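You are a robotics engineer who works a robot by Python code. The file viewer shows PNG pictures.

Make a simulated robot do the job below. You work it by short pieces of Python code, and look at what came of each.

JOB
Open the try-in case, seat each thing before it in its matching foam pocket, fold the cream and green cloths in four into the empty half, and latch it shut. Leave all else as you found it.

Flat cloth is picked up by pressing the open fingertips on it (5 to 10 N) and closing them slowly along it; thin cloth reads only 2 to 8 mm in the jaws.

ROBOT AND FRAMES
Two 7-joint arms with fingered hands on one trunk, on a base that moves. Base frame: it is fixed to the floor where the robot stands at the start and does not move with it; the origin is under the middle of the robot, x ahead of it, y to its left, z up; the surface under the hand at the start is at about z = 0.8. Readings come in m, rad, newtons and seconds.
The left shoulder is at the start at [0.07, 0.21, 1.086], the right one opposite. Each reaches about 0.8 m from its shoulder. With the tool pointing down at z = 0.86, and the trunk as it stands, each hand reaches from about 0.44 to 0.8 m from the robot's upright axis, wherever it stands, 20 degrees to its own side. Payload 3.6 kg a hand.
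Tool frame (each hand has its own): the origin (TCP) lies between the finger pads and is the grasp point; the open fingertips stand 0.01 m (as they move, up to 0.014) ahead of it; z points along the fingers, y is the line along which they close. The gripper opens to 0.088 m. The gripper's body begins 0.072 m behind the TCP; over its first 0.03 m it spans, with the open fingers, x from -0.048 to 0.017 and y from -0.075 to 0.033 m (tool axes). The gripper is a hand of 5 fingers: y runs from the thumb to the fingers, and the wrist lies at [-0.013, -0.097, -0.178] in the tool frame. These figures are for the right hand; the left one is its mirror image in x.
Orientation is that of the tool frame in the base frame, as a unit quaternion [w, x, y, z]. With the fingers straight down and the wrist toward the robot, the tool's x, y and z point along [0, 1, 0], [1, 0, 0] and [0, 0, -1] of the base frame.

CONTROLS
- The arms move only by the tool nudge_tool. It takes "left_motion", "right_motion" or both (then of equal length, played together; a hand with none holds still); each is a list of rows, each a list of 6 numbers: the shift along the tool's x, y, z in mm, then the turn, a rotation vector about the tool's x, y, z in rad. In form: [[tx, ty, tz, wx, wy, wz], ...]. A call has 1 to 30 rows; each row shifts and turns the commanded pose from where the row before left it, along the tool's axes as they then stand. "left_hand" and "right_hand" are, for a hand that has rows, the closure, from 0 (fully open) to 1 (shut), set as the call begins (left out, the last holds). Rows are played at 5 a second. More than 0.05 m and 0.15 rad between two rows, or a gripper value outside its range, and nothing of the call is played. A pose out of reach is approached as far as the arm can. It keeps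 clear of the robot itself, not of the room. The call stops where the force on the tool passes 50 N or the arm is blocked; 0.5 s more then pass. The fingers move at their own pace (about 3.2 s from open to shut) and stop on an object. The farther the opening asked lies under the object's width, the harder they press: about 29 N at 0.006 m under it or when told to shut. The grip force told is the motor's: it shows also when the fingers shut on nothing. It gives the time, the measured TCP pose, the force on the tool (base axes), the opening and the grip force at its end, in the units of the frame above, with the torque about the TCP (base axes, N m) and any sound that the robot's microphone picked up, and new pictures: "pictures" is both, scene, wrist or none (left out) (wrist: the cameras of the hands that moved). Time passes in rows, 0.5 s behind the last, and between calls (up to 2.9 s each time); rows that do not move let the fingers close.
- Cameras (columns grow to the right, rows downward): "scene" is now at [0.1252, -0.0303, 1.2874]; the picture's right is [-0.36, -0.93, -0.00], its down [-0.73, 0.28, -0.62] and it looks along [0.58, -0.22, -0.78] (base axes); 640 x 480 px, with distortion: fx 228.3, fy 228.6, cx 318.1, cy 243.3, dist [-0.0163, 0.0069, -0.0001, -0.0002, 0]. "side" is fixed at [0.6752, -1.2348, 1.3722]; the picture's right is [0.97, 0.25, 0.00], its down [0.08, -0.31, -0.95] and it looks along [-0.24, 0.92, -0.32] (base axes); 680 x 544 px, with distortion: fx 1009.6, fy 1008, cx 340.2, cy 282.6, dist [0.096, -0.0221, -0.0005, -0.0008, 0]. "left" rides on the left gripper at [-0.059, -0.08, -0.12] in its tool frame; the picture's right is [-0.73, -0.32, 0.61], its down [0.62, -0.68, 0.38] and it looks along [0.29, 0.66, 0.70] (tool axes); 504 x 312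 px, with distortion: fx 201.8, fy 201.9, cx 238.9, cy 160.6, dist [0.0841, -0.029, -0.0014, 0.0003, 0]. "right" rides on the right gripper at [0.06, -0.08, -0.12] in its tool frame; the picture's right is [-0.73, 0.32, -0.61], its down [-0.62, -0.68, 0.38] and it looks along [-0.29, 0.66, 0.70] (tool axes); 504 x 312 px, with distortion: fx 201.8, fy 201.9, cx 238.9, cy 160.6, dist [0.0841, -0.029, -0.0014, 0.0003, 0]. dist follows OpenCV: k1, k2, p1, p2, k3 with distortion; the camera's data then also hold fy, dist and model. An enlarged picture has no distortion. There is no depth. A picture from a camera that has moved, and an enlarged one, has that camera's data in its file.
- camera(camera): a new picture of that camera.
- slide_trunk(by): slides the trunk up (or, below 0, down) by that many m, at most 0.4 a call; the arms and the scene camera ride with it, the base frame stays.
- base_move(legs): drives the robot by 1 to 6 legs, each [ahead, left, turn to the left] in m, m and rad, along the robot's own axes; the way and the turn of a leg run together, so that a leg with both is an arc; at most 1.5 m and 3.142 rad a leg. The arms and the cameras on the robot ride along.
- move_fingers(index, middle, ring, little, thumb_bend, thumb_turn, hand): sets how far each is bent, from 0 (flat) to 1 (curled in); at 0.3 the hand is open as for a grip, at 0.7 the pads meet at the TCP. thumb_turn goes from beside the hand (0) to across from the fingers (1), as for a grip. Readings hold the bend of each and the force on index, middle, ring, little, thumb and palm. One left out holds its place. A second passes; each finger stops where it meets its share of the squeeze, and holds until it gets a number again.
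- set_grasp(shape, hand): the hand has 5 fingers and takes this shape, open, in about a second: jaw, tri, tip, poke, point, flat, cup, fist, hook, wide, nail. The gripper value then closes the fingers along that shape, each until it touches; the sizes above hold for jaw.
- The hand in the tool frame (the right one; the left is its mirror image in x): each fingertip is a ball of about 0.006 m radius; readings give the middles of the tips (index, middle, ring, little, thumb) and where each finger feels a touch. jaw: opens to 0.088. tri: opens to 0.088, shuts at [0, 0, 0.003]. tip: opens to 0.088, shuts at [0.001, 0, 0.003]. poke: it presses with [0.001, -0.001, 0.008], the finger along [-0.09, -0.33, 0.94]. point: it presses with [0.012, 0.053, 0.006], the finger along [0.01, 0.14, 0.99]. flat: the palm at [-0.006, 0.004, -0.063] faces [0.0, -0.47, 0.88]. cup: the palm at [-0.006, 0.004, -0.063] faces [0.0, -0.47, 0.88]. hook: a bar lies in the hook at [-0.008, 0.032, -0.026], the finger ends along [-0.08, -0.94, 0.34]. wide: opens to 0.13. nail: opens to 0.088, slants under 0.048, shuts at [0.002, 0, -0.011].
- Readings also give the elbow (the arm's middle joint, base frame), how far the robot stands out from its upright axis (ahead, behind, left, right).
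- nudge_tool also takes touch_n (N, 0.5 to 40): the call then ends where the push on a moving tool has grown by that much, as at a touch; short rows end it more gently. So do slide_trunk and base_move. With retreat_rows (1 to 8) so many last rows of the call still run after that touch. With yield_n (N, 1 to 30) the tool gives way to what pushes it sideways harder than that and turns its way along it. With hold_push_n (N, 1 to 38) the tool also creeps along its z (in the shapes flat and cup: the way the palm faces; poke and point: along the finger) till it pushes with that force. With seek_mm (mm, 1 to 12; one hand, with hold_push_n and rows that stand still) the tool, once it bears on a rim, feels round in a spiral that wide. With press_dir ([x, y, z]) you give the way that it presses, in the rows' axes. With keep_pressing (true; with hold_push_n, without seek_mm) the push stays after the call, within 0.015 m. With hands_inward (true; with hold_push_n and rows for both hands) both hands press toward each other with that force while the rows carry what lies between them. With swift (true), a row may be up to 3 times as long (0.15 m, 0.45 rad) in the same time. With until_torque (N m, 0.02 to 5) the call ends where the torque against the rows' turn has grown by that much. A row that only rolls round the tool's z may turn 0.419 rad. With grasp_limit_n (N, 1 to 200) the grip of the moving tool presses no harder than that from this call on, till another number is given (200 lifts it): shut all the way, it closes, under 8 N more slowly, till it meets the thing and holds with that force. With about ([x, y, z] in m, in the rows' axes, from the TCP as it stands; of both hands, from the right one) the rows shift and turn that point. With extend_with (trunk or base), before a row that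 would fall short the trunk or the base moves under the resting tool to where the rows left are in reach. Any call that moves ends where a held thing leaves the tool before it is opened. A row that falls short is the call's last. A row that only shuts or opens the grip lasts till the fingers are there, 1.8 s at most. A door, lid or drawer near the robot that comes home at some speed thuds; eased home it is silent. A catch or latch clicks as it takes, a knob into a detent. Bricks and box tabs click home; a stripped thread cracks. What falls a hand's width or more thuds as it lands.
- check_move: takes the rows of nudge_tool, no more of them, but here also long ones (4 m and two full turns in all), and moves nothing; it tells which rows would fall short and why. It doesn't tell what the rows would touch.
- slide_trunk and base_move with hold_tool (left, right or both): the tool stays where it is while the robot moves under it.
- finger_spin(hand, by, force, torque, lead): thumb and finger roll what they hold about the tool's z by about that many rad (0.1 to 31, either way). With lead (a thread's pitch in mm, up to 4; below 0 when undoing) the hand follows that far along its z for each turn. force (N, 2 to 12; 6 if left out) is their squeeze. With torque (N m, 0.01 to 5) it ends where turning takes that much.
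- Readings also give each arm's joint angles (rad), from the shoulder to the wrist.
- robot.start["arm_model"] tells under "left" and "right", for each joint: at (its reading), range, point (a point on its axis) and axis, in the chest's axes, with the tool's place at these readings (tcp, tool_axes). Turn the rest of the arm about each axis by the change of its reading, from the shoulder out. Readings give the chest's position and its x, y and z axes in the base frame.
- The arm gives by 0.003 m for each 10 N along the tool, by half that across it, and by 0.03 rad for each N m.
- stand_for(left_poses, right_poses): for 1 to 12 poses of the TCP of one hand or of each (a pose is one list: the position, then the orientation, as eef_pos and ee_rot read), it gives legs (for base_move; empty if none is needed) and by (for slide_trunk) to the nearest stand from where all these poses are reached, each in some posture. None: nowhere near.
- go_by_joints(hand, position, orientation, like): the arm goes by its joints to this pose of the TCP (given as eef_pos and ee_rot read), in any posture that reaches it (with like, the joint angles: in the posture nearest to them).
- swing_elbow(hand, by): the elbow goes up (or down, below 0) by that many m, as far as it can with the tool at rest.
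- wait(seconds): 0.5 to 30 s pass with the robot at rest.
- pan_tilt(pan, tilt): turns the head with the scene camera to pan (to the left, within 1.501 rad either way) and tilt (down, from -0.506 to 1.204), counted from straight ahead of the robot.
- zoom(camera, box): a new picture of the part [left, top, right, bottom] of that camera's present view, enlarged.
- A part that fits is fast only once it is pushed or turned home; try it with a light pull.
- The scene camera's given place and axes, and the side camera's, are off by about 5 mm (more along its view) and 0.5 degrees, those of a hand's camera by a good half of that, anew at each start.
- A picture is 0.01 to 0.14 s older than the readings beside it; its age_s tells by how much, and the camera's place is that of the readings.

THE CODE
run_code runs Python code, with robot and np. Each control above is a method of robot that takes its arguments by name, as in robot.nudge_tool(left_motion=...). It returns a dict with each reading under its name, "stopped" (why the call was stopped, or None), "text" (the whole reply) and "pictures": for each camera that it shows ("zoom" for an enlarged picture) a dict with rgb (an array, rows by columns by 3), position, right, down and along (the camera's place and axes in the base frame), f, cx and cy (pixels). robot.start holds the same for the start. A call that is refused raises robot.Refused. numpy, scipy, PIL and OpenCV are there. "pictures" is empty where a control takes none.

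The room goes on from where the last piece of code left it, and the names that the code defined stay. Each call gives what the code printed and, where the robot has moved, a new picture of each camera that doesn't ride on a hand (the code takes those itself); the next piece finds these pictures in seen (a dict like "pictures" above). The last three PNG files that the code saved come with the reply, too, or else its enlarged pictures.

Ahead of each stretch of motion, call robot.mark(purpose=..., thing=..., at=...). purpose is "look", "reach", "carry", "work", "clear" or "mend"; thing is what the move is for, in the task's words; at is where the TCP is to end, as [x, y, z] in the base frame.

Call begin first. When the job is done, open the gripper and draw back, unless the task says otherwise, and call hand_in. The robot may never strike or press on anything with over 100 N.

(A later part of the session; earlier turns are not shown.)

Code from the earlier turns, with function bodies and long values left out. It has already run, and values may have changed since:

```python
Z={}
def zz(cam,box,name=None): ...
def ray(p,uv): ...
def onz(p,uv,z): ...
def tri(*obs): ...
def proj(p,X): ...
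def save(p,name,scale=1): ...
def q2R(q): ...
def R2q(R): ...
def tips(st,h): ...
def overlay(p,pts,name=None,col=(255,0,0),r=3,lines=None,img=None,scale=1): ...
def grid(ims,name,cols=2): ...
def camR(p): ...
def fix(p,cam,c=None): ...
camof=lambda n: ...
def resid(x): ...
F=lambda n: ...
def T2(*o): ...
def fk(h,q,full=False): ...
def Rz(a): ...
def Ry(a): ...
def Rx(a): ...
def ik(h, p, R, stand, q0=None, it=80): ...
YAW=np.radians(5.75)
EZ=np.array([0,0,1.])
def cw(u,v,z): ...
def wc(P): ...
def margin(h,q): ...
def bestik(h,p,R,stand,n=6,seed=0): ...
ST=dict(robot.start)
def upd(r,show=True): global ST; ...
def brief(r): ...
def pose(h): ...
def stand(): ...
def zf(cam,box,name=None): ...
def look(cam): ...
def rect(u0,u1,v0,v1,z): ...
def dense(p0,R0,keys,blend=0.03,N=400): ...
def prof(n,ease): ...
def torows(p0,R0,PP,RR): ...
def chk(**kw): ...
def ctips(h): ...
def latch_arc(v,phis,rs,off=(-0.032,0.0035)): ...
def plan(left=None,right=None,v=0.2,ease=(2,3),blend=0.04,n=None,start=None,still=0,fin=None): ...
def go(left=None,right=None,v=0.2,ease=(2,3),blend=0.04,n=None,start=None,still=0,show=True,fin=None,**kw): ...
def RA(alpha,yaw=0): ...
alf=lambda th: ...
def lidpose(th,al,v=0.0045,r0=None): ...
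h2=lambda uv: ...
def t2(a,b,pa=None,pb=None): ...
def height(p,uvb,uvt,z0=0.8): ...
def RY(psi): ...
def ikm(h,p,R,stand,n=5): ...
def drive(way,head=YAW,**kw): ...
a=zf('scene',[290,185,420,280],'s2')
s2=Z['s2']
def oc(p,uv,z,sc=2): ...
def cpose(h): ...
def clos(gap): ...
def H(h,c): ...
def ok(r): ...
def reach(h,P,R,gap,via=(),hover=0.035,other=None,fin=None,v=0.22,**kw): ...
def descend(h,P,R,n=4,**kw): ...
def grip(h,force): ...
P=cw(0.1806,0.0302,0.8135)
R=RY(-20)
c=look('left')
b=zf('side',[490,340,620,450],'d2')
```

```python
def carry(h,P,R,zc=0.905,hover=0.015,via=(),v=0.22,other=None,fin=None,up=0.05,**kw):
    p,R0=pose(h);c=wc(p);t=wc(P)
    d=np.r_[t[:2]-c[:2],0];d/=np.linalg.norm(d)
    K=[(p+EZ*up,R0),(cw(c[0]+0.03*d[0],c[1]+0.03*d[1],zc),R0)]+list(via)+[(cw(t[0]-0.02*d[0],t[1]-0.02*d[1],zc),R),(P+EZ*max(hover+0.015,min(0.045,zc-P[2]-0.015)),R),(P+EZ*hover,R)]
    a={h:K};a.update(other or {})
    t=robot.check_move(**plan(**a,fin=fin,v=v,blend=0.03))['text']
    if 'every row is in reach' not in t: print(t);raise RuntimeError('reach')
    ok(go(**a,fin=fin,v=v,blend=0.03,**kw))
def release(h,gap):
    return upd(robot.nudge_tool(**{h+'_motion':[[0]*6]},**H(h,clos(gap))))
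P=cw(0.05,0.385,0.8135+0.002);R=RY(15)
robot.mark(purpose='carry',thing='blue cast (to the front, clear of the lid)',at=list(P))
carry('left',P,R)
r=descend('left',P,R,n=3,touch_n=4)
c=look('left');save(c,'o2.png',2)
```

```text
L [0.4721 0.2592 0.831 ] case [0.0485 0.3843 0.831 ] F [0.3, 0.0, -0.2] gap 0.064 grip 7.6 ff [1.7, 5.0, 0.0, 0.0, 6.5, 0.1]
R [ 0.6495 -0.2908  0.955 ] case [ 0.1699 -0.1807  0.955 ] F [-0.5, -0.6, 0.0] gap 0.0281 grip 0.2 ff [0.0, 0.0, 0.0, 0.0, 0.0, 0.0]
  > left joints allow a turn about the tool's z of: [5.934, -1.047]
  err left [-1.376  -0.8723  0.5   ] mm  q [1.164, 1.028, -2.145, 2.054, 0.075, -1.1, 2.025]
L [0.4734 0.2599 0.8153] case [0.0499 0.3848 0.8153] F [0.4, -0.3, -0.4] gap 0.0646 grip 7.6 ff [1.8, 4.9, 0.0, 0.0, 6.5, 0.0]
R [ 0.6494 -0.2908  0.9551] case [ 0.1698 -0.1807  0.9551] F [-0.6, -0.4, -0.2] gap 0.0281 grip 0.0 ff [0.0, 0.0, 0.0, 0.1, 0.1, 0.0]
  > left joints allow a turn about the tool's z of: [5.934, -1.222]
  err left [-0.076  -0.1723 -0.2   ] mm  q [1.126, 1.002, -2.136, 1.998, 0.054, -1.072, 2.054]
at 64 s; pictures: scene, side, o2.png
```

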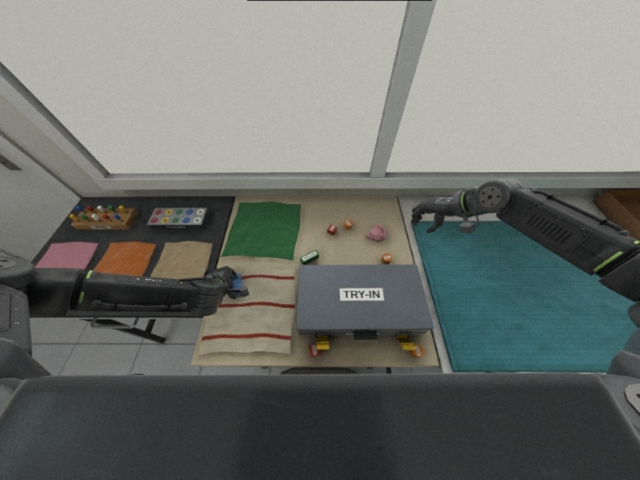

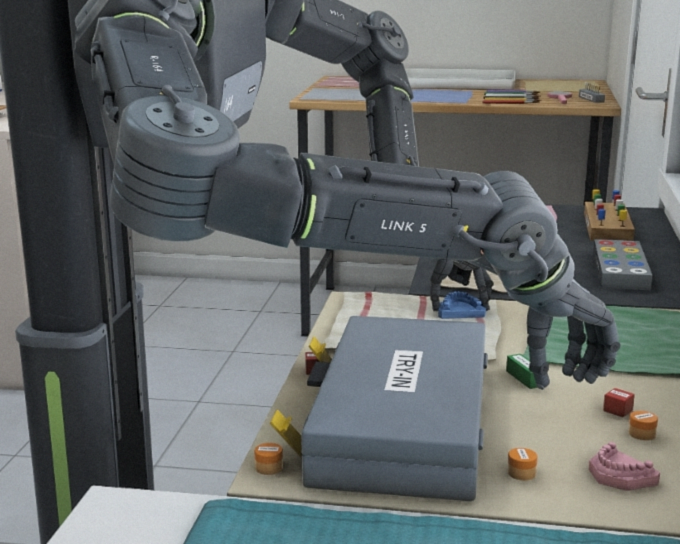

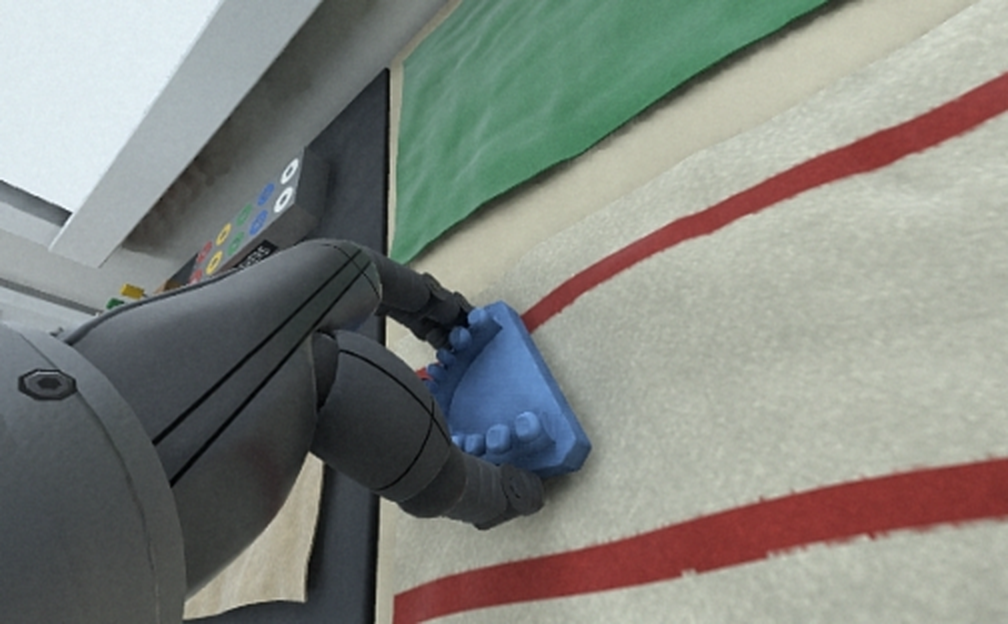

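```python
robot.mark(purpose='clear',thing='blue cast',at=list(cw(0.05,0.385,0.87)))
release('left',0.086)
P=cw(0.2622,0.068,0.8205);R=RY(-30)
robot.mark(purpose='reach',thing='screw box behind the case',at=list(P))
p,R0=pose('left')
# rise first with the fingers still open; they narrow on the way down
ok(go(left=[(p+EZ*0.05,R0),(cw(0.08,0.34,0.895),RY(8)),(cw(0.24,0.10,0.895),R),(P+EZ*0.04,R)],v=0.22,blend=0.03))
ok(go(left=[(P,R)],n=6,ease=(3,2),left_hand=clos(0.048)))
print(ctips('left'))
grip('left',5)
c=look('left');save(c,'o2.png',2)
a=zf('scene',[190,240,320,370],'s2');save(a,'o1.png')
```

```text
L [0.4734 0.2599 0.8154] case [0.0499 0.3848 0.8154] F [0.4, 0.1, 0.6] gap 0.0874 grip 0.1 ff [0.1, 0.0, 0.0, 0.1, 0.0, 0.0]
R [ 0.6494 -0.2908  0.955 ] case [ 0.1698 -0.1807  0.955 ] F [-0.3, -0.4, 0.0] gap 0.0281 grip 0.1 ff [0.0, 0.1, 0.0, 0.0, 0.0, 0.0]
  > left joints allow a turn about the tool's z of: [5.934, -1.222]
L [ 0.7165 -0.0343  0.8599] case [0.2623 0.0678 0.8599] F [0.3, -0.1, 0.3] gap 0.0874 grip 0.0 ff [0.0, 0.0, 0.1, 0.1, 0.0, 0.0]
R [ 0.6496 -0.2915  0.9548] case [ 0.17   -0.1814  0.9548] F [-0.3, -0.3, 0.0] gap 0.0281 grip 0.0 ff [0.1, 0.0, 0.0, 0.0, 0.0, 0.1]
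  > left joints allow a turn about the tool's z of: [0.0, -1.047]
  err left [ 0.132  -0.2272 -0.6   ] mm  q [1.307, 0.026, -2.061, 0.937, 1.066, -0.487, 0.878]
L [ 0.716  -0.0345  0.8206] case [0.2618 0.0676 0.8206] F [0.3, 0.2, 1.1] gap 0.0488 grip 0.0 ff [0.0, 0.0, 0.0, 0.0, 0.0, 0.0]
R [ 0.6496 -0.2916  0.9548] case [ 0.17   -0.1815  0.9548] F [-0.3, -0.5, 0.1] gap 0.0281 grip 0.0 ff [0.0, 0.1, 0.0, 0.0, 0.0, 0.0]
  > left joints allow a turn about the tool's z of: [0.0, -0.873]
  err left [-0.368  -0.4272  0.1   ] mm  q [1.197, -0.04, -2.054, 0.749, 1.115, -0.415, 0.763]
[[0.2841 0.0467 0.8165]
 [0.2916 0.0591 0.8166]
 [0.2669 0.0892 0.8674]
 [0.2717 0.0965 0.8723]
 [0.235  0.0826 0.8183]]
L [ 0.7159 -0.0344  0.8206] case [0.2617 0.0677 0.8206] F [0.4, 0.0, 0.7] gap 0.0203 grip 4.7 ff [2.8, 3.4, 0.1, 0.0, 6.2, 0.0]
R [ 0.6496 -0.2916  0.9548] case [ 0.17   -0.1815  0.9548] F [-0.3, -0.4, -0.2] gap 0.0281 grip 0.0 ff [0.1, 0.0, 0.0, 0.1, 0.1, 0.0]
  > left joints allow a turn about the tool's z of: [0.0, -0.873]
[[-0.007, 0.0151, 0.0039], [0.0075, 0.0152, 0.0044], [0.0206, -0.006, -0.05], [0.0306, -0.0061, -0.0559], [0.0003, -0.0223, 0.003]]
at 74 s; pictures: scene, side, o2.png, o1.png
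```

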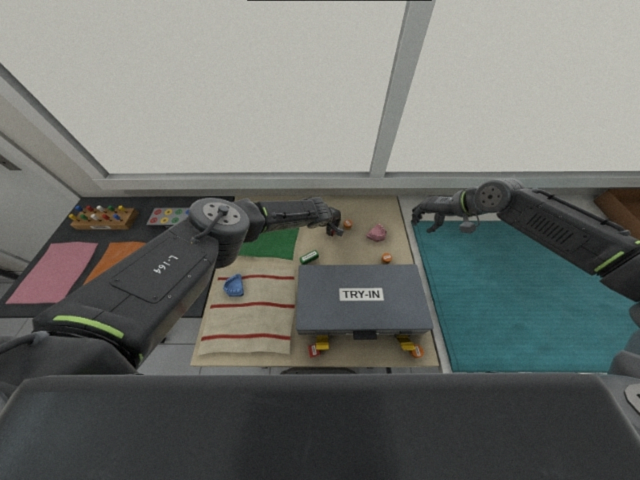

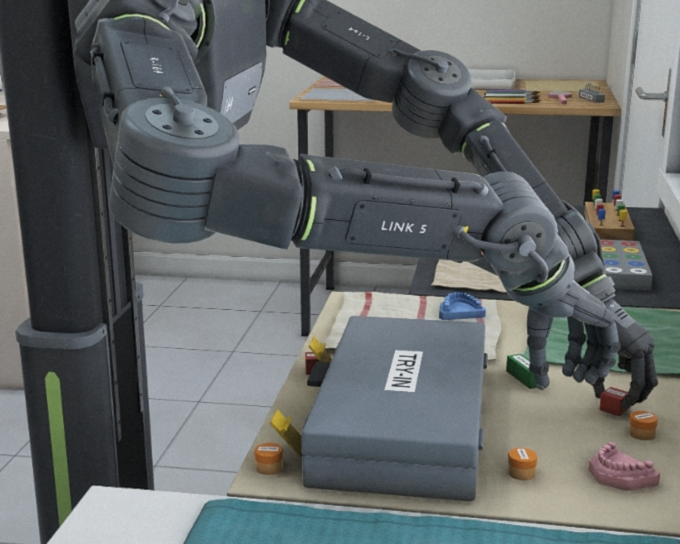

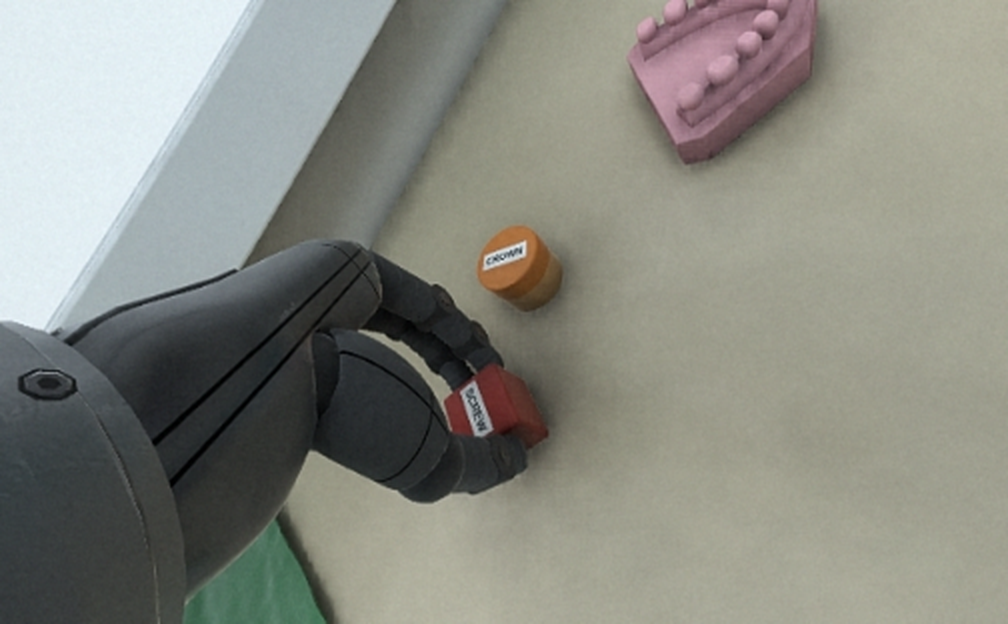

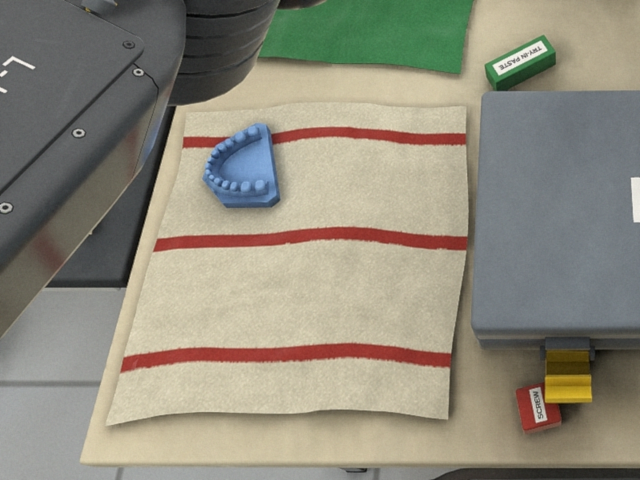

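```python
P=cw(-0.04,0.385,0.8205+0.002);R=RY(-25)
robot.mark(purpose='carry',thing='screw box (to the front, clear of the lid)',at=list(P))
carry('left',P,R)
r=descend('left',P,R,n=3,touch_n=4)
robot.mark(purpose='clear',thing='screw box',at=list(cw(-0.02,0.50,0.92)))
release('left',0.05)
upd(robot.set_grasp(shape='tri',hand='right'),False)
P=cw(0.245,-0.0985,0.8135);R=RY(43.5)
robot.mark(purpose='reach',thing='pink cast',at=list(P))
p,R0=pose('left')
reach('right',P,R,0.08,other={'left':[(p+EZ*0.05,R0),(cw(0.02,0.52,0.93),RY(-45))]})
ok(descend('right',P,R))
print(ctips('right'))
grip('right',8)
c=look('right');save(c,'o2.png',2)
b=zf('side',[560,410,680,510],'d2');save(b,'o1.png')
```

```text
L [0.385  0.2517 0.8366] case [-0.0389  0.3855  0.8366] F [0.2, 0.7, 0.3] gap 0.0215 grip 4.6 ff [3.2, 3.3, 0.0, 0.0, 6.5, 0.0]
R [ 0.6494 -0.2906  0.9551] case [ 0.1699 -0.1805  0.9551] F [-0.1, -0.5, -0.4] gap 0.0281 grip 0.0 ff [0.1, 0.0, 0.0, 0.1, 0.1, 0.0]
  > left joints allow a turn about the tool's z of: [0.524, -0.873]
  err left [ 1.0711  0.6446 -0.9   ] mm  q [1.012, 1.347, -2.112, 2.176, -0.272, -0.564, 1.529]
L [0.3836 0.2514 0.8222] case [-0.0403  0.3854  0.8222] F [0.2, -0.2, 0.4] gap 0.0215 grip 4.8 ff [3.2, 3.0, 0.0, 0.0, 6.2, 0.0]
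R [ 0.6494 -0.2906  0.9551] case [ 0.1699 -0.1805  0.9551] F [-0.2, -0.3, -0.3] gap 0.0281 grip 0.1 ff [0.0, 0.0, 0.0, 0.0, 0.1, 0.0]
  > left joints allow a turn about the tool's z of: [4.363, -0.873]
  err left [-0.3289  0.3446 -0.3   ] mm  q [0.965, 1.309, -2.098, 2.136, -0.321, -0.583, 1.581]
L [0.3837 0.2515 0.8223] case [-0.0402  0.3855  0.8223] F [0.5, 0.0, 0.9] gap 0.0523 grip 0.1 ff [0.1, 0.0, 0.0, 0.0, 0.1, 0.0]
R [ 0.6494 -0.2906  0.9551] case [ 0.1699 -0.1805  0.9551] F [-0.5, -0.3, -0.2] gap 0.0281 grip 0.1 ff [0.0, 0.1, 0.0, 0.0, 0.0, 0.0]
  > left joints allow a turn about the tool's z of: [4.363, -0.873]
L [0.4299 0.3911 0.9299] case [0.0198 0.5197 0.9299] F [0.6, 0.1, -0.2] gap 0.0523 grip 0.0 ff [0.1, 0.0, 0.1, 0.0, 0.0, 0.0]
R [ 0.7159 -0.2026  0.8485] case [ 0.2448 -0.0996  0.8485] F [-0.2, -0.7, 0.5] gap 0.0809 grip 0.1 ff [0.0, 0.0, 0.0, 0.1, 0.0, 0.1]
  > left joints allow a turn about the tool's z of: [2.618, -0.175]
  > right joints allow a turn about the tool's z of: [1.571, -0.698]
  err left [-0.2016 -0.2874 -0.1   ] mm  q [1.269, 1.651, -1.885, 1.899, 2.016, -0.482, -0.979]
  err right [-0.0358 -1.1417  0.    ] mm  q [0.836, 0.681, -1.138, 1.138, 1.426, -0.698, -0.552]
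L [0.4298 0.3908 0.9291] case [0.0196 0.5194 0.9291] F [0.4, 0.0, -0.2] gap 0.0523 grip 0.1 ff [0.0, 0.0, 0.0, 0.0, 0.0, 0.2]
R [ 0.7161 -0.2015  0.8136] case [ 0.2452 -0.0986  0.8136] F [0.1, -0.5, 0.1] gap 0.0809 grip 0.0 ff [0.1, 0.0, 0.0, 0.1, 0.0, 0.0]
  > right joints allow a turn about the tool's z of: [0.0, -0.524]
  err right [ 0.1642 -0.0417  0.1   ] mm  q [0.794, 0.606, -1.115, 1.002, 1.473, -0.651, -0.681]
[[ 0.2731 -0.0607  0.81  ]
 [ 0.2839 -0.0729  0.8112]
 [ 0.2552 -0.1177  0.86  ]
 [ 0.2611 -0.1251  0.8655]
 [ 0.2112 -0.1313  0.8125]]
L [0.4298 0.3907 0.9292] case [0.0196 0.5193 0.9292] F [0.9, 0.1, -0.1] gap 0.0523 grip 0.0 ff [0.1, 0.1, 0.1, 0.0, 0.1, 0.1]
R [ 0.716  -0.2015  0.8132] case [ 0.2451 -0.0985  0.8132] F [0.2, -0.3, -0.2] gap 0.053 grip 7.7 ff [3.6, 4.5, 0.1, 0.1, 8.0, 0.0]
  > right joints allow a turn about the tool's z of: [0.0, -0.524]
[[0.0085, 0.0325, 0.003], [-0.0075, 0.0327, 0.0024], [-0.0212, -0.006, -0.0506], [-0.0293, -0.0059, -0.0556], [0.0, -0.0329, 0.0021]]
at 89 s; pictures: scene, side, o2.png, o1.png
```

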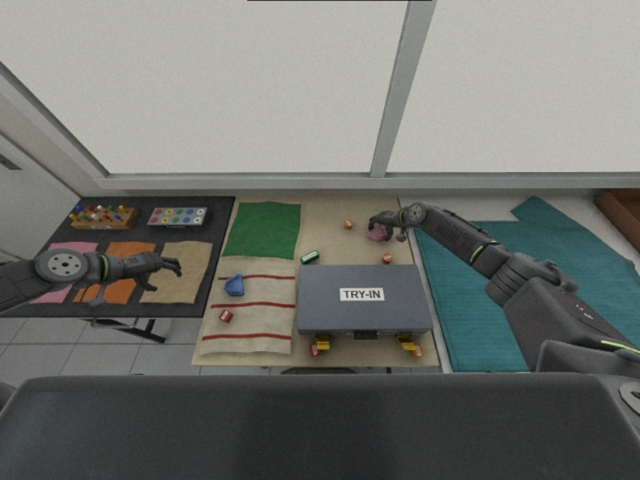

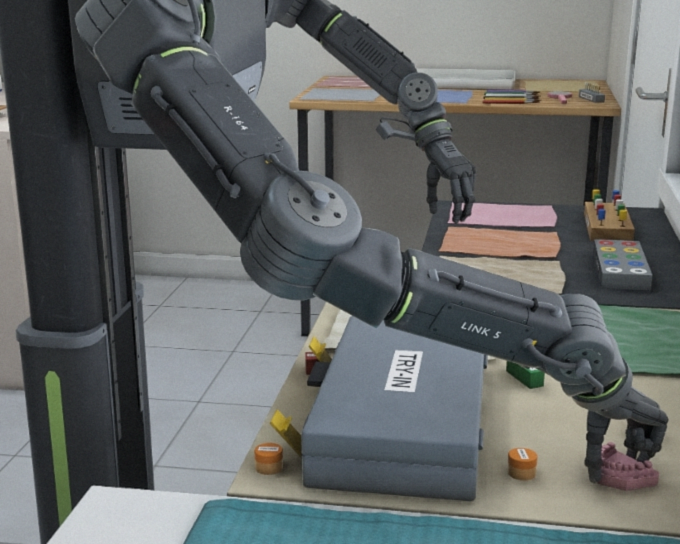

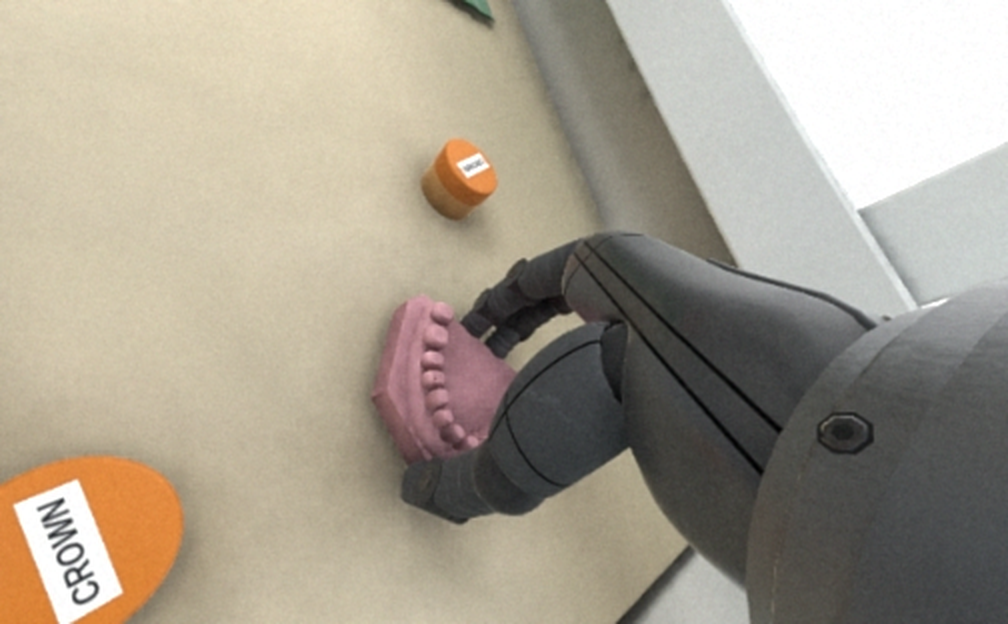

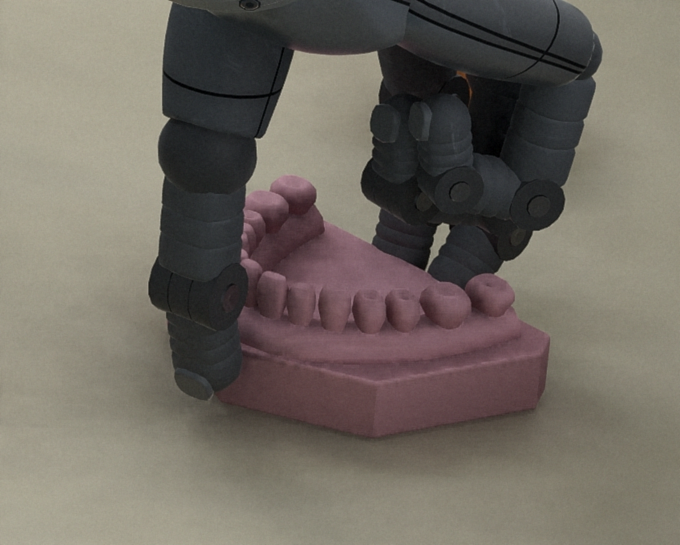

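```python
P=cw(0.05,0.265,0.8135+0.002);R=RY(40)
robot.mark(purpose='carry',thing='pink cast (to the front, clear of the lid)',at=list(P))
carry('right',P,R)
r=descend('right',P,R,n=3,touch_n=4)
robot.mark(purpose='clear',thing='pink cast',at=list(P+0.06*EZ))
release('right',0.072)
P=cw(0.2846,0.0088,0.8205);R=RY(30)
robot.mark(purpose='reach',thing='far crown jar',at=list(P))
p,R0=pose('right')
K=[(p+EZ*0.055,R0),(cw(0.08,0.23,0.90),R0),(cw(0.265,0.03,0.895),R),(P+EZ*0.04,R)]
print(robot.check_move(**plan(right=K+[(P,R)]))['text'][:200])
ok(go(right=K,v=0.22,blend=0.03))
ok(go(right=[(P,R)],n=5,ease=(2,2),right_hand=clos(0.05)))
grip('right',5)
c=look('right');save(c,'o2.png',2)
```

```text
L [0.4298 0.3912 0.9289] case [0.0197 0.5198 0.9289] F [0.5, -0.5, -0.3] gap 0.0523 grip 0.1 ff [0.0, 0.0, 0.0, 0.0, 0.0, 0.0]
R [0.4862 0.1412 0.8303] case [0.0508 0.2655 0.8303] F [0.4, -0.6, -1.1] gap 0.053 grip 8.1 ff [3.3, 4.5, 0.0, 0.0, 7.9, 0.0]
  > right joints allow a turn about the tool's z of: [0.524, -1.92]
  err right [ 0.7014  0.5239 -0.2   ] mm  q [0.623, 0.096, -1.407, 1.529, 0.194, -1.059, 0.777]
L [0.4297 0.3912 0.9289] case [0.0196 0.5199 0.9289] F [0.2, 0.2, -0.4] gap 0.0523 grip 0.2 ff [0.0, 0.0, 0.0, 0.0, 0.1, 0.0]
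R [0.4852 0.1407 0.8153] case [0.0497 0.2651 0.8153] F [0.4, -0.4, -0.9] gap 0.053 grip 8.0 ff [3.4, 4.5, 0.0, 0.0, 7.9, 0.1]
  > right joints allow a turn about the tool's z of: [0.698, -1.745]
  err right [-0.2986  0.0239 -0.2   ] mm  q [0.616, 0.091, -1.428, 1.484, 0.18, -1.016, 0.794]
L [0.4298 0.3912 0.929 ] case [0.0197 0.5198 0.929 ] F [0.4, 0.0, 0.1] gap 0.0523 grip 0.1 ff [0.0, 0.1, 0.0, 0.0, 0.0, 0.0]
R [0.4852 0.1406 0.8156] case [0.0497 0.265  0.8156] F [0.2, -0.2, 0.0] gap 0.0723 grip 0.1 ff [0.1, 0.0, 0.0, 0.0, 0.0, 0.0]
  > right joints allow a turn about the tool's z of: [0.698, -1.745]
every row is in reach
right fingertips at the last pose, as now bent (base frame): [[0.775, -0.06, 0.817], [0.783, -0.072, 0.819], [0.752, -0.111, 0.868], [0.757, -0.12, 0.874], [0.71, -0.116, 0.819]]
L [0.4298 0.391  0.9293] case [0.0197 0.5196 0.9293] F [0.3, 0.3, -0.7] gap 0.0523 grip 0.0 ff [0.0, 0.0, 0.0, 0.1, 0.0, 0.0]
R [ 0.7446 -0.0904  0.8621] case [0.2846 0.0091 0.8621] F [-0.6, -0.3, 0.2] gap 0.0724 grip 0.1 ff [0.0, 0.0, 0.0, 0.1, 0.1, 0.0]
  > right joints allow a turn about the tool's z of: [1.745, -0.698]
  err right [0.0136 0.3308 1.6   ] mm  q [0.904, 0.422, -1.171, 1.079, 0.934, -0.716, 0.103]
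L [0.4298 0.3911 0.9292] case [0.0197 0.5197 0.9292] F [0.8, 0.0, -0.2] gap 0.0523 grip 0.0 ff [0.0, 0.0, 0.0, 0.0, 0.0, 0.0]
R [ 0.7444 -0.0913  0.8201] case [0.2844 0.0083 0.8201] F [0.0, -0.7, -0.3] gap 0.0499 grip 0.1 ff [0.0, 0.0, 0.1, 0.1, 0.0, 0.1]
  > right joints allow a turn about the tool's z of: [1.396, 0.0]
  err right [-0.1864 -0.5692 -0.4   ] mm  q [0.869, 0.346, -1.173, 0.906, 0.977, -0.614, -0.009]
L [0.4298 0.3911 0.9292] case [0.0197 0.5197 0.9292] F [0.6, -0.2, -0.1] gap 0.0523 grip 0.1 ff [0.1, 0.0, 0.0, 0.0, 0.0, 0.1]
R [ 0.7444 -0.0911  0.8203] case [0.2844 0.0085 0.8203] F [0.0, -0.4, -0.1] gap 0.0249 grip 3.5 ff [1.8, 2.5, 0.0, 0.0, 4.1, 0.1]
  > right joints allow a turn about the tool's z of: [1.396, 0.0]
[[0.0066, 0.0185, 0.0027], [-0.0063, 0.0182, 0.0043], [-0.0218, -0.0064, -0.051], [-0.0305, -0.0055, -0.0559], [-0.0005, -0.0219, 0.0034]]
at 102 s; pictures: scene, side, o2.png
```

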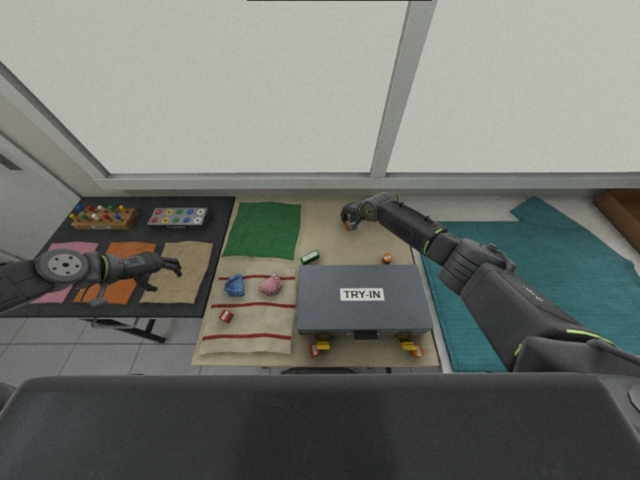

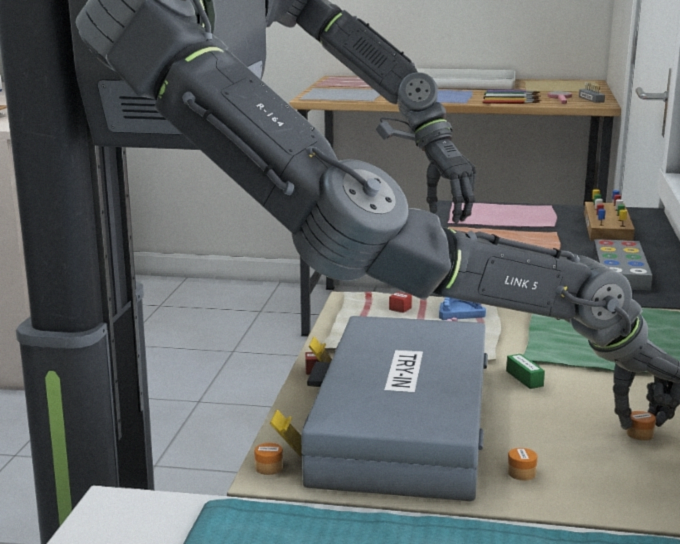

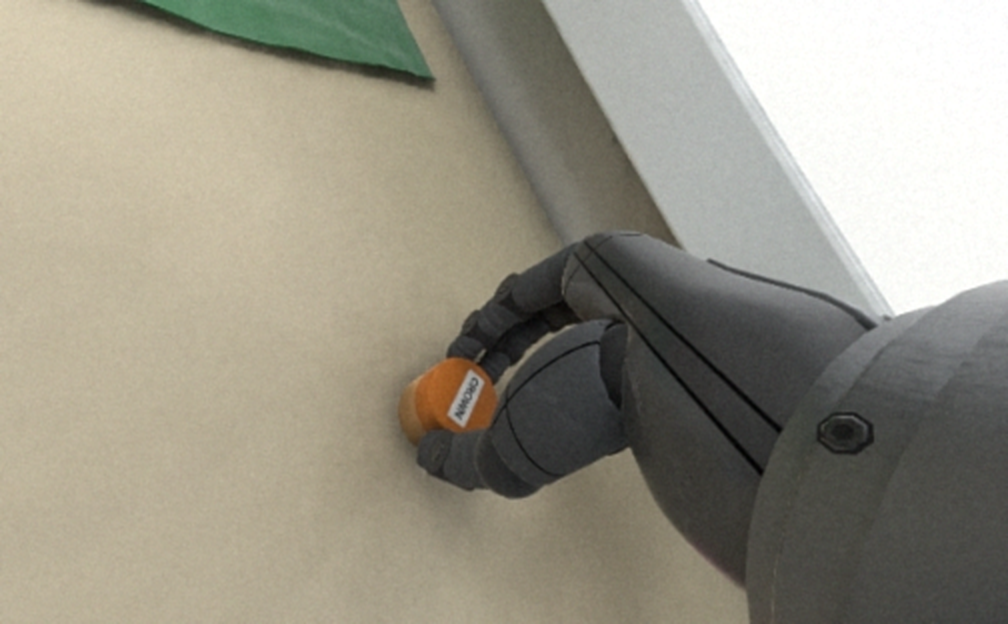

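```python
P=cw(-0.03,0.295,0.8205+0.002);R=RY(40)
robot.mark(purpose='carry',thing='far crown jar (to the front, clear of the lid)',at=list(P))
carry('right',P,R)
r=descend('right',P,R,n=3,touch_n=4)
robot.mark(purpose='clear',thing='far crown jar',at=list(P+0.06*EZ))
release('right',0.05)
P=cw(0.1421,-0.108,0.8205);R=RY(60)
robot.mark(purpose='reach',thing='crown jar behind the hinge',at=list(P))
p,R0=pose('right')
K=[(p+EZ*0.06,R0),(cw(-0.015,0.26,0.905),R0),(cw(0.14,-0.08,0.905),R),(P+EZ*0.06,R),(P+EZ*0.04,R)]
print(robot.check_move(**plan(right=K+[(P,R)]))['text'][:200])
ok(go(right=K,v=0.22,blend=0.03))
ok(go(right=[(P,R)],n=5,ease=(2,2)))
grip('right',5)
c=look('right');save(c,'o2.png',2)
```

```text
L [0.4298 0.3912 0.9292] case [0.0197 0.5198 0.9292] F [0.4, 0.3, 0.0] gap 0.0523 grip 0.1 ff [0.0, 0.1, 0.1, 0.0, 0.1, 0.0]
R [0.4028 0.1626 0.8378] case [-0.0301  0.2951  0.8378] F [-0.3, -0.4, 0.3] gap 0.022 grip 4.9 ff [1.6, 3.2, 0.0, 0.0, 5.0, 0.0]
  > right joints allow a turn about the tool's z of: [0.349, -2.094]
  err right [-0.0955  0.0899  0.3   ] mm  q [0.562, 0.038, -1.536, 1.653, 0.061, -1.218, 0.944]
L [0.4298 0.3912 0.9292] case [0.0197 0.5198 0.9292] F [0.8, 0.7, -0.1] gap 0.0523 grip 0.1 ff [0.1, 0.0, 0.0, 0.0, 0.0, 0.0]
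R [0.403  0.1621 0.8229] case [-0.0299  0.2946  0.8229] F [-0.2, -0.4, 0.2] gap 0.0219 grip 4.9 ff [1.6, 3.2, 0.1, 0.0, 5.0, 0.0]
  > right joints allow a turn about the tool's z of: [0.349, -2.094]
  err right [ 0.1045 -0.4101  0.4   ] mm  q [0.545, 0.037, -1.546, 1.609, 0.031, -1.176, 0.951]
L [0.4298 0.3912 0.9292] case [0.0197 0.5198 0.9292] F [0.8, 0.3, 0.0] gap 0.0523 grip 0.1 ff [0.0, 0.0, 0.0, 0.1, 0.0, 0.0]
R [0.4028 0.1622 0.8229] case [-0.0301  0.2947  0.8229] F [-0.4, -0.5, 0.3] gap 0.0501 grip 0.0 ff [0.0, 0.1, 0.0, 0.0, 0.0, 0.0]
  > right joints allow a turn about the tool's z of: [0.349, -2.094]
every row is in reach
right fingertips at the last pose, as now bent (base frame): [[0.621, -0.189, 0.816], [0.635, -0.196, 0.817], [0.632, -0.234, 0.866], [0.641, -0.24, 0.871], [0.602, -0.25, 0.816]
L [0.4299 0.3905 0.9295] case [0.0197 0.5191 0.9295] F [0.5, 0.3, -0.1] gap 0.0523 grip 0.0 ff [0.0, 0.0, 0.0, 0.1, 0.0, 0.0]
R [ 0.6158 -0.2212  0.8592] case [ 0.1434 -0.1081  0.8592] F [0.2, -0.6, -0.1] gap 0.0502 grip 0.1 ff [0.0, 0.0, 0.0, 0.0, 0.1, 0.0]
  > right joints allow a turn about the tool's z of: [0.175, -1.92]
  err right [ 1.2947  0.0199 -1.3   ] mm  q [0.867, 0.981, -1.386, 1.541, 1.649, -0.609, -0.752]
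L [0.4298 0.3906 0.9295] case [0.0196 0.5192 0.9295] F [0.5, 0.3, -0.5] gap 0.0523 grip 0.0 ff [0.1, 0.0, 0.1, 0.0, 0.0, 0.1]
R [ 0.6141 -0.2215  0.8208] case [ 0.1417 -0.1082  0.8208] F [0.4, -0.2, 0.0] gap 0.0502 grip 0.1 ff [0.1, 0.2, 0.0, 0.0, 0.0, 0.0]
  > right joints allow a turn about the tool's z of: [0.175, -1.571]
  err right [-0.4053 -0.2801  0.3   ] mm  q [0.801, 0.913, -1.374, 1.428, 1.686, -0.576, -0.86]
L [0.4299 0.3906 0.9294] case [0.0197 0.5192 0.9294] F [0.5, 0.5, -0.3] gap 0.0523 grip 0.0 ff [0.0, 0.0, 0.0, 0.0, 0.1, 0.1]
R [ 0.6144 -0.2212  0.821 ] case [ 0.142 -0.108  0.821] F [0.1, -0.2, 0.2] gap 0.0248 grip 4.7 ff [2.7, 2.2, 0.0, 0.0, 4.7, 0.0]
  > right joints allow a turn about the tool's z of: [0.175, -1.571]
[[0.006, 0.0168, 0.0045], [-0.0074, 0.0181, 0.0031], [-0.0214, -0.0053, -0.0511], [-0.0297, -0.0064, -0.0558], [-0.0005, -0.0214, 0.0032]]
at 116 s; pictures: scene, side, o2.png
```

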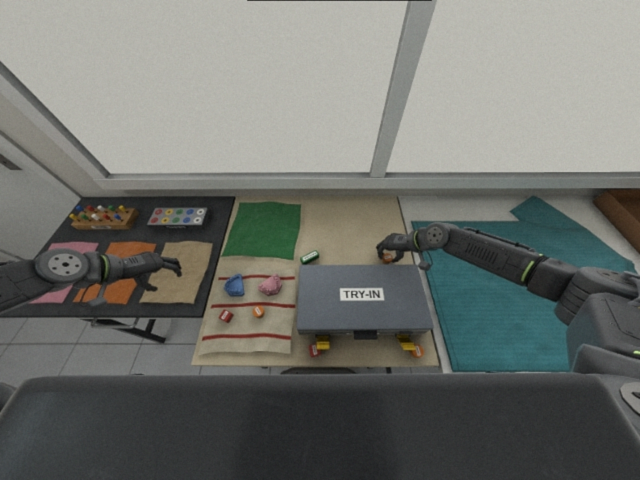

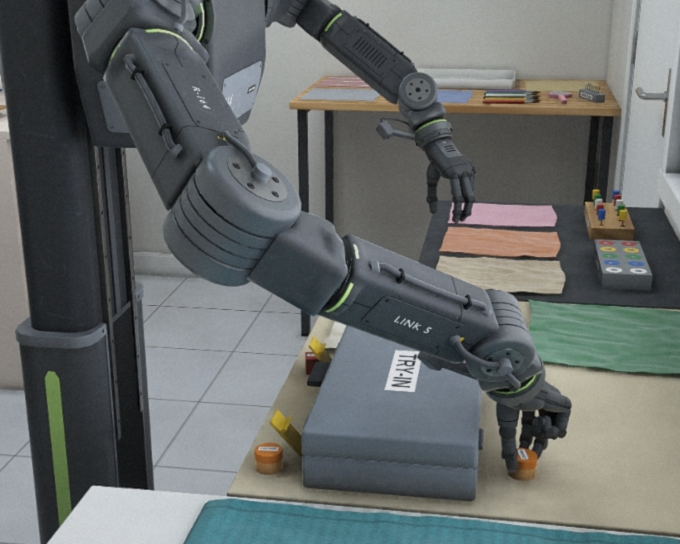

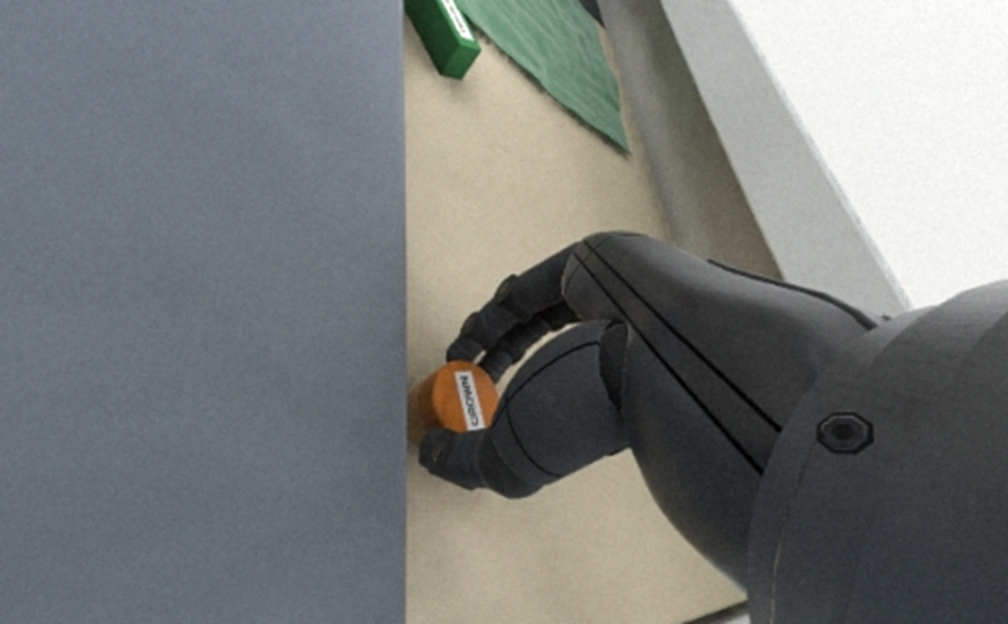

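```python
P=cw(-0.06,0.238,0.821+0.002);R=RY(45)
robot.mark(purpose='carry',thing='crown jar (to the front, clear of the lid)',at=list(P))
p,R0=pose('right')
K=[(p+EZ*0.075,R0),(cw(0.125,-0.08,0.912),R0),(cw(-0.05,0.225,0.912),R),(P+EZ*0.06,R),(P+EZ*0.015,R)]
print(robot.check_move(**plan(right=K+[(P,R)]))['text'][:200])
ok(go(right=K,v=0.22,blend=0.025))
r=descend('right',P,R,n=3,touch_n=4)
robot.mark(purpose='clear',thing='crown jar',at=list(P+0.08*EZ))
release('right',0.05)
P=cw(0.1487,0.146,0.8215);R=RY(-60)
robot.mark(purpose='reach',thing='try-in paste box',at=list(P))
p,R0=pose('right')
Rk=[(p+EZ*0.075,R0),(cw(-0.05,0.20,0.93),RY(40)),(cw(0.0,-0.03,0.95),RA(70,10))]
reach('left',P,R,0.08,via=[(cw(0.12,0.22,0.92),R)],other={'right':Rk},fin={'right':0.9})
ok(descend('left',P,R))
print(ctips('left'))
grip('left',4.5)
c=look('left');save(c,'o2.png',2)
```

```text
every row is in reach
right fingertips at the last pose, as now bent (base frame): [[0.384, 0.121, 0.818], [0.395, 0.113, 0.819], [0.391, 0.085, 0.873], [0.397, 0.079, 0.878], [0.365, 0.087, 0.819]]
L [0.4298 0.3913 0.9292] case [0.0197 0.5199 0.9292] F [0.5, 0.4, 0.0] gap 0.0523 grip 0.1 ff [0.0, 0.1, 0.0, 0.0, 0.0, 0.0]
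R [0.3786 0.1032 0.8374] case [-0.0601  0.2384  0.8374] F [0.2, -0.4, -0.5] gap 0.025 grip 5.2 ff [2.1, 2.6, 0.0, 0.0, 4.8, 0.1]
  > right joints allow a turn about the tool's z of: [0.698, -2.793]
  err right [-0.1571  0.4088 -0.6   ] mm  q [0.529, 0.243, -1.573, 1.89, 0.031, -1.206, 0.899]
L [0.4298 0.3912 0.9292] case [0.0197 0.5198 0.9292] F [0.4, 0.1, -0.1] gap 0.0523 grip 0.0 ff [0.1, 0.0, 0.0, 0.0, 0.1, 0.0]
R [0.3781 0.1028 0.823 ] case [-0.0607  0.2381  0.823 ] F [0.6, 0.1, 0.0] gap 0.0245 grip 5.4 ff [2.4, 2.4, 0.0, 0.0, 4.8, 0.0]
  > right joints allow a turn about the tool's z of: [0.698, -2.793]
  err right [-0.6571  0.0088  0.    ] mm  q [0.513, 0.241, -1.576, 1.845, 0.024, -1.162, 0.901]
L [0.4298 0.3911 0.9292] case [0.0197 0.5197 0.9292] F [0.6, 0.5, -0.5] gap 0.0523 grip 0.1 ff [0.0, 0.0, 0.0, 0.0, 0.1, 0.1]
R [0.3781 0.1027 0.8228] case [-0.0607  0.238   0.8228] F [0.2, -0.4, 0.2] gap 0.0508 grip 0.0 ff [0.0, 0.0, 0.0, 0.0, 0.0, 0.0]
  > right joints allow a turn about the tool's z of: [0.698, -2.793]
right hand would fall short: row 8, 9, 10, 11, 12 (row 8: joint 3, 6 at its end (1 is at the shoulder); short by 0.026 m and 0.087 rad; another posture of the arm reaches the last pose; with extend_with the robot looks for a place from which the rows are in reach)
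left fingertips at the last pose, as now bent (base frame): [[0.607, 0.002, 0.853], [0.619, 0.011, 0.854], [0.609, 0.049, 0.903], [0.616, 0.055, 0.909], [0.577, 0.058, 0.854]]
right fingertips at the last pose, as now bent (base frame): [[0.493, -0.143, 0.956], [0.497, -0.156, 0.957], [0.451, -0.184, 0.993], [0.451, -0.194, 0.996], [0.438, -0.166, 0.935]]
Traceback (most recent call last):
  File "code40", line 15, in <module>
    reach('left',P,R,0.08,via=[(cw(0.12,0.22,0.92),R)],other={'right':Rk},fin={'right':0.9})
    ~~~~~^^^^^^^^^^^^^^^^^^^^^^^^^^^^^^^^^^^^^^^^^^^^^^^^^^^^^^^^^^^^^^^^^^^^^^^^^^^^^^^^^^^
  File "code34", line 15, in reach
    if 'every row is in reach' not in t: print(t);raise RuntimeError('reach')
                                                  ^^^^^^^^^^^^^^^^^^^^^^^^^^^
RuntimeError: reach
at 123 s; pictures: scene, side
```

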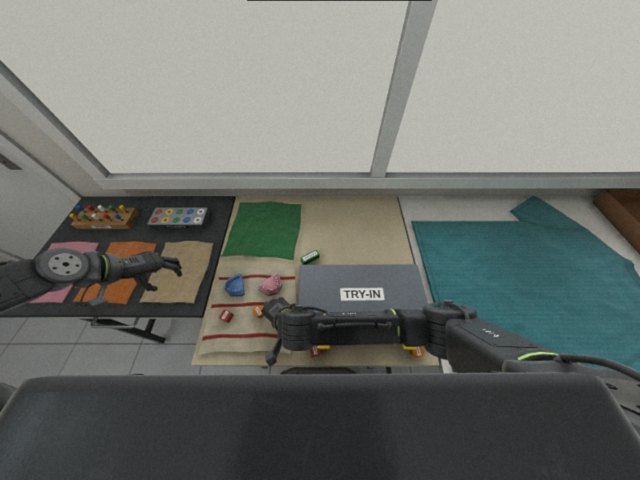

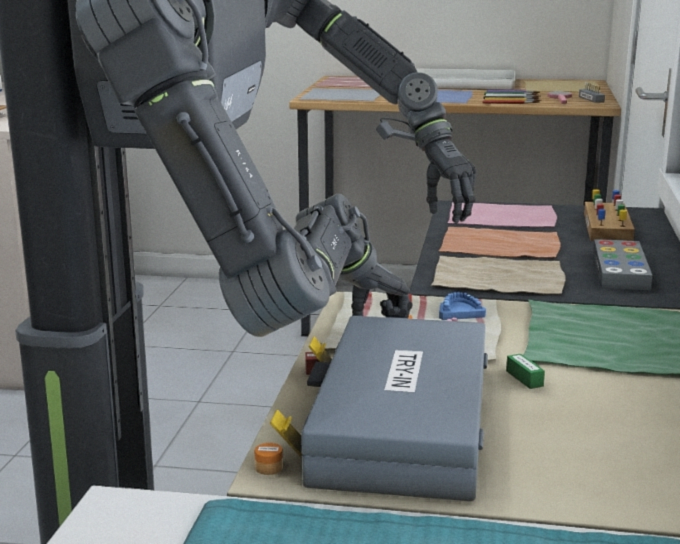

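```python
T_={'tab':('right',)+lidpose(0,25),'lid50':('right',)+lidpose(50,alf(50)),'lid110':('right',)+lidpose(110,alf(110)),
 'fcrown':('right',cw(-0.139,-0.139,0.82),RY(0)),'pinkS':('right',cw(0.05,0.265,0.815),RY(40)),'cr2S':('right',cw(-0.03,0.295,0.82),RY(50)),
 'pinkP':('right',cw(0.047,-0.131,0.845),RY(0)),'pinkPup':('right',cw(0.03,-0.131,0.90),RY(0)),'or1':('right',cw(-0.0125,-0.027,0.85),RY(20)),
 'pasteP':('left',cw(-0.064,-0.036,0.85),RY(-90)),'fscrew':('left',cw(-0.1345,0.1325,0.82),RY(12)),'blueS':('left',cw(0.05,0.385,0.815),RY(-75)),
 'red2_90':('left',cw(-0.0645,-0.15,0.85),RY(-90)),'red2_0':('left',cw(-0.0645,-0.15,0.85),RY(0)),'red1_0':('left',cw(-0.0645,-0.10,0.85),RY(0)),'blueP':('left',cw(0.047,-0.0415,0.845),RY(0))}
for (bu,bv) in [(-0.54,0.03),(-0.51,0.05),(-0.50,0.09)]:
    b=cw(bu,bv,0);s=(b[0],b[1],YAW,1.285)
    print((bu,bv),{k:ikm(h,p_,R_,s) for k,(h,p_,R_) in T_.items()})
P=cw(0.1487,0.146,0.8215);R=RY(-60);p,R0=pose('right')
for end in [(cw(0.03,-0.02,0.93),RY(35)),(cw(0.03,-0.04,0.93),RY(20))]:
    Rk=[(p+EZ*0.075,R0),(cw(-0.045,0.20,0.92),RY(45)),end]
    chk(left=[(cw(0.12,0.22,0.92),R),(P+EZ*0.06,R),(P,R)],right=Rk,fin={'right':0.8})
```

```text
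(-0.54, 0.03) {'tab': 0.15, 'lid50': 0.44, 'lid110': 0.53, 'fcrown': 0.31, 'pinkS': None, 'cr2S': None, 'pinkP': 0.54, 'pinkPup': 0.41, 'or1': 0.49, 'pasteP': 0.64, 'fscrew': 0.13, 'blueS': None, 'red2_90': 0.25, 'red2_0': 0.11, 'red1_0': 0.19, 'blueP': 0.33}
(-0.51, 0.05) {'tab': 0.28, 'lid50': 0.38, 'lid110': 0.45, 'fcrown': 0.35, 'pinkS': None, 'cr2S': None, 'pinkP': 0.5, 'pinkPup': 0.38, 'or1': 0.46, 'pasteP': 0.63, 'fscrew': 0.13, 'blueS': None, 'red2_90': 0.25, 'red2_0': 0.05, 'red1_0': 0.17, 'blueP': 0.33}
(-0.5, 0.09) {'tab': 0.42, 'lid50': 0.29, 'lid110': 0.45, 'fcrown': 0.42, 'pinkS': 0.06, 'cr2S': 0.22, 'pinkP': 0.54, 'pinkPup': 0.43, 'or1': 0.52, 'pasteP': 0.53, 'fscrew': 0.1, 'blueS': 0.43, 'red2_90': 0.09, 'red2_0': None, 'red1_0': 0.05, 'blueP': 0.18}
15 rows: every row is in reach
left fingertips at the last pose, as now bent (base frame): [[0.607, 0.002, 0.818], [0.619, 0.011, 0.819], [0.609, 0.049, 0.868], [0.616, 0.055, 0.874], [0.577, 0.058, 0.819]]
right fingertips at the last pose, as now bent (base frame): [[0.514, -0.12, 0.925], [0.523, -0.13, 0.926], [0.505, -0.164, 0.977], [0.51, -0.173, 0.981], [0.471, -0.166, 0.926]]
15 rows: every row is in reach
left fingertips at the last pose, as now bent (base frame): [[0.607, 0.002, 0.818], [0.619, 0.011, 0.819], [0.609, 0.049, 0.868], [0.616, 0.055, 0.874], [0.577, 0.058, 0.819]]
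right fingertips at the last pose, as now bent (base frame): [[0.522, -0.145, 0.925], [0.528, -0.158, 0.926], [0.501, -0.186, 0.977], [0.504, -0.196, 0.981], [0.468, -0.179, 0.926]]
at 123 s; pictures: scene, side
```

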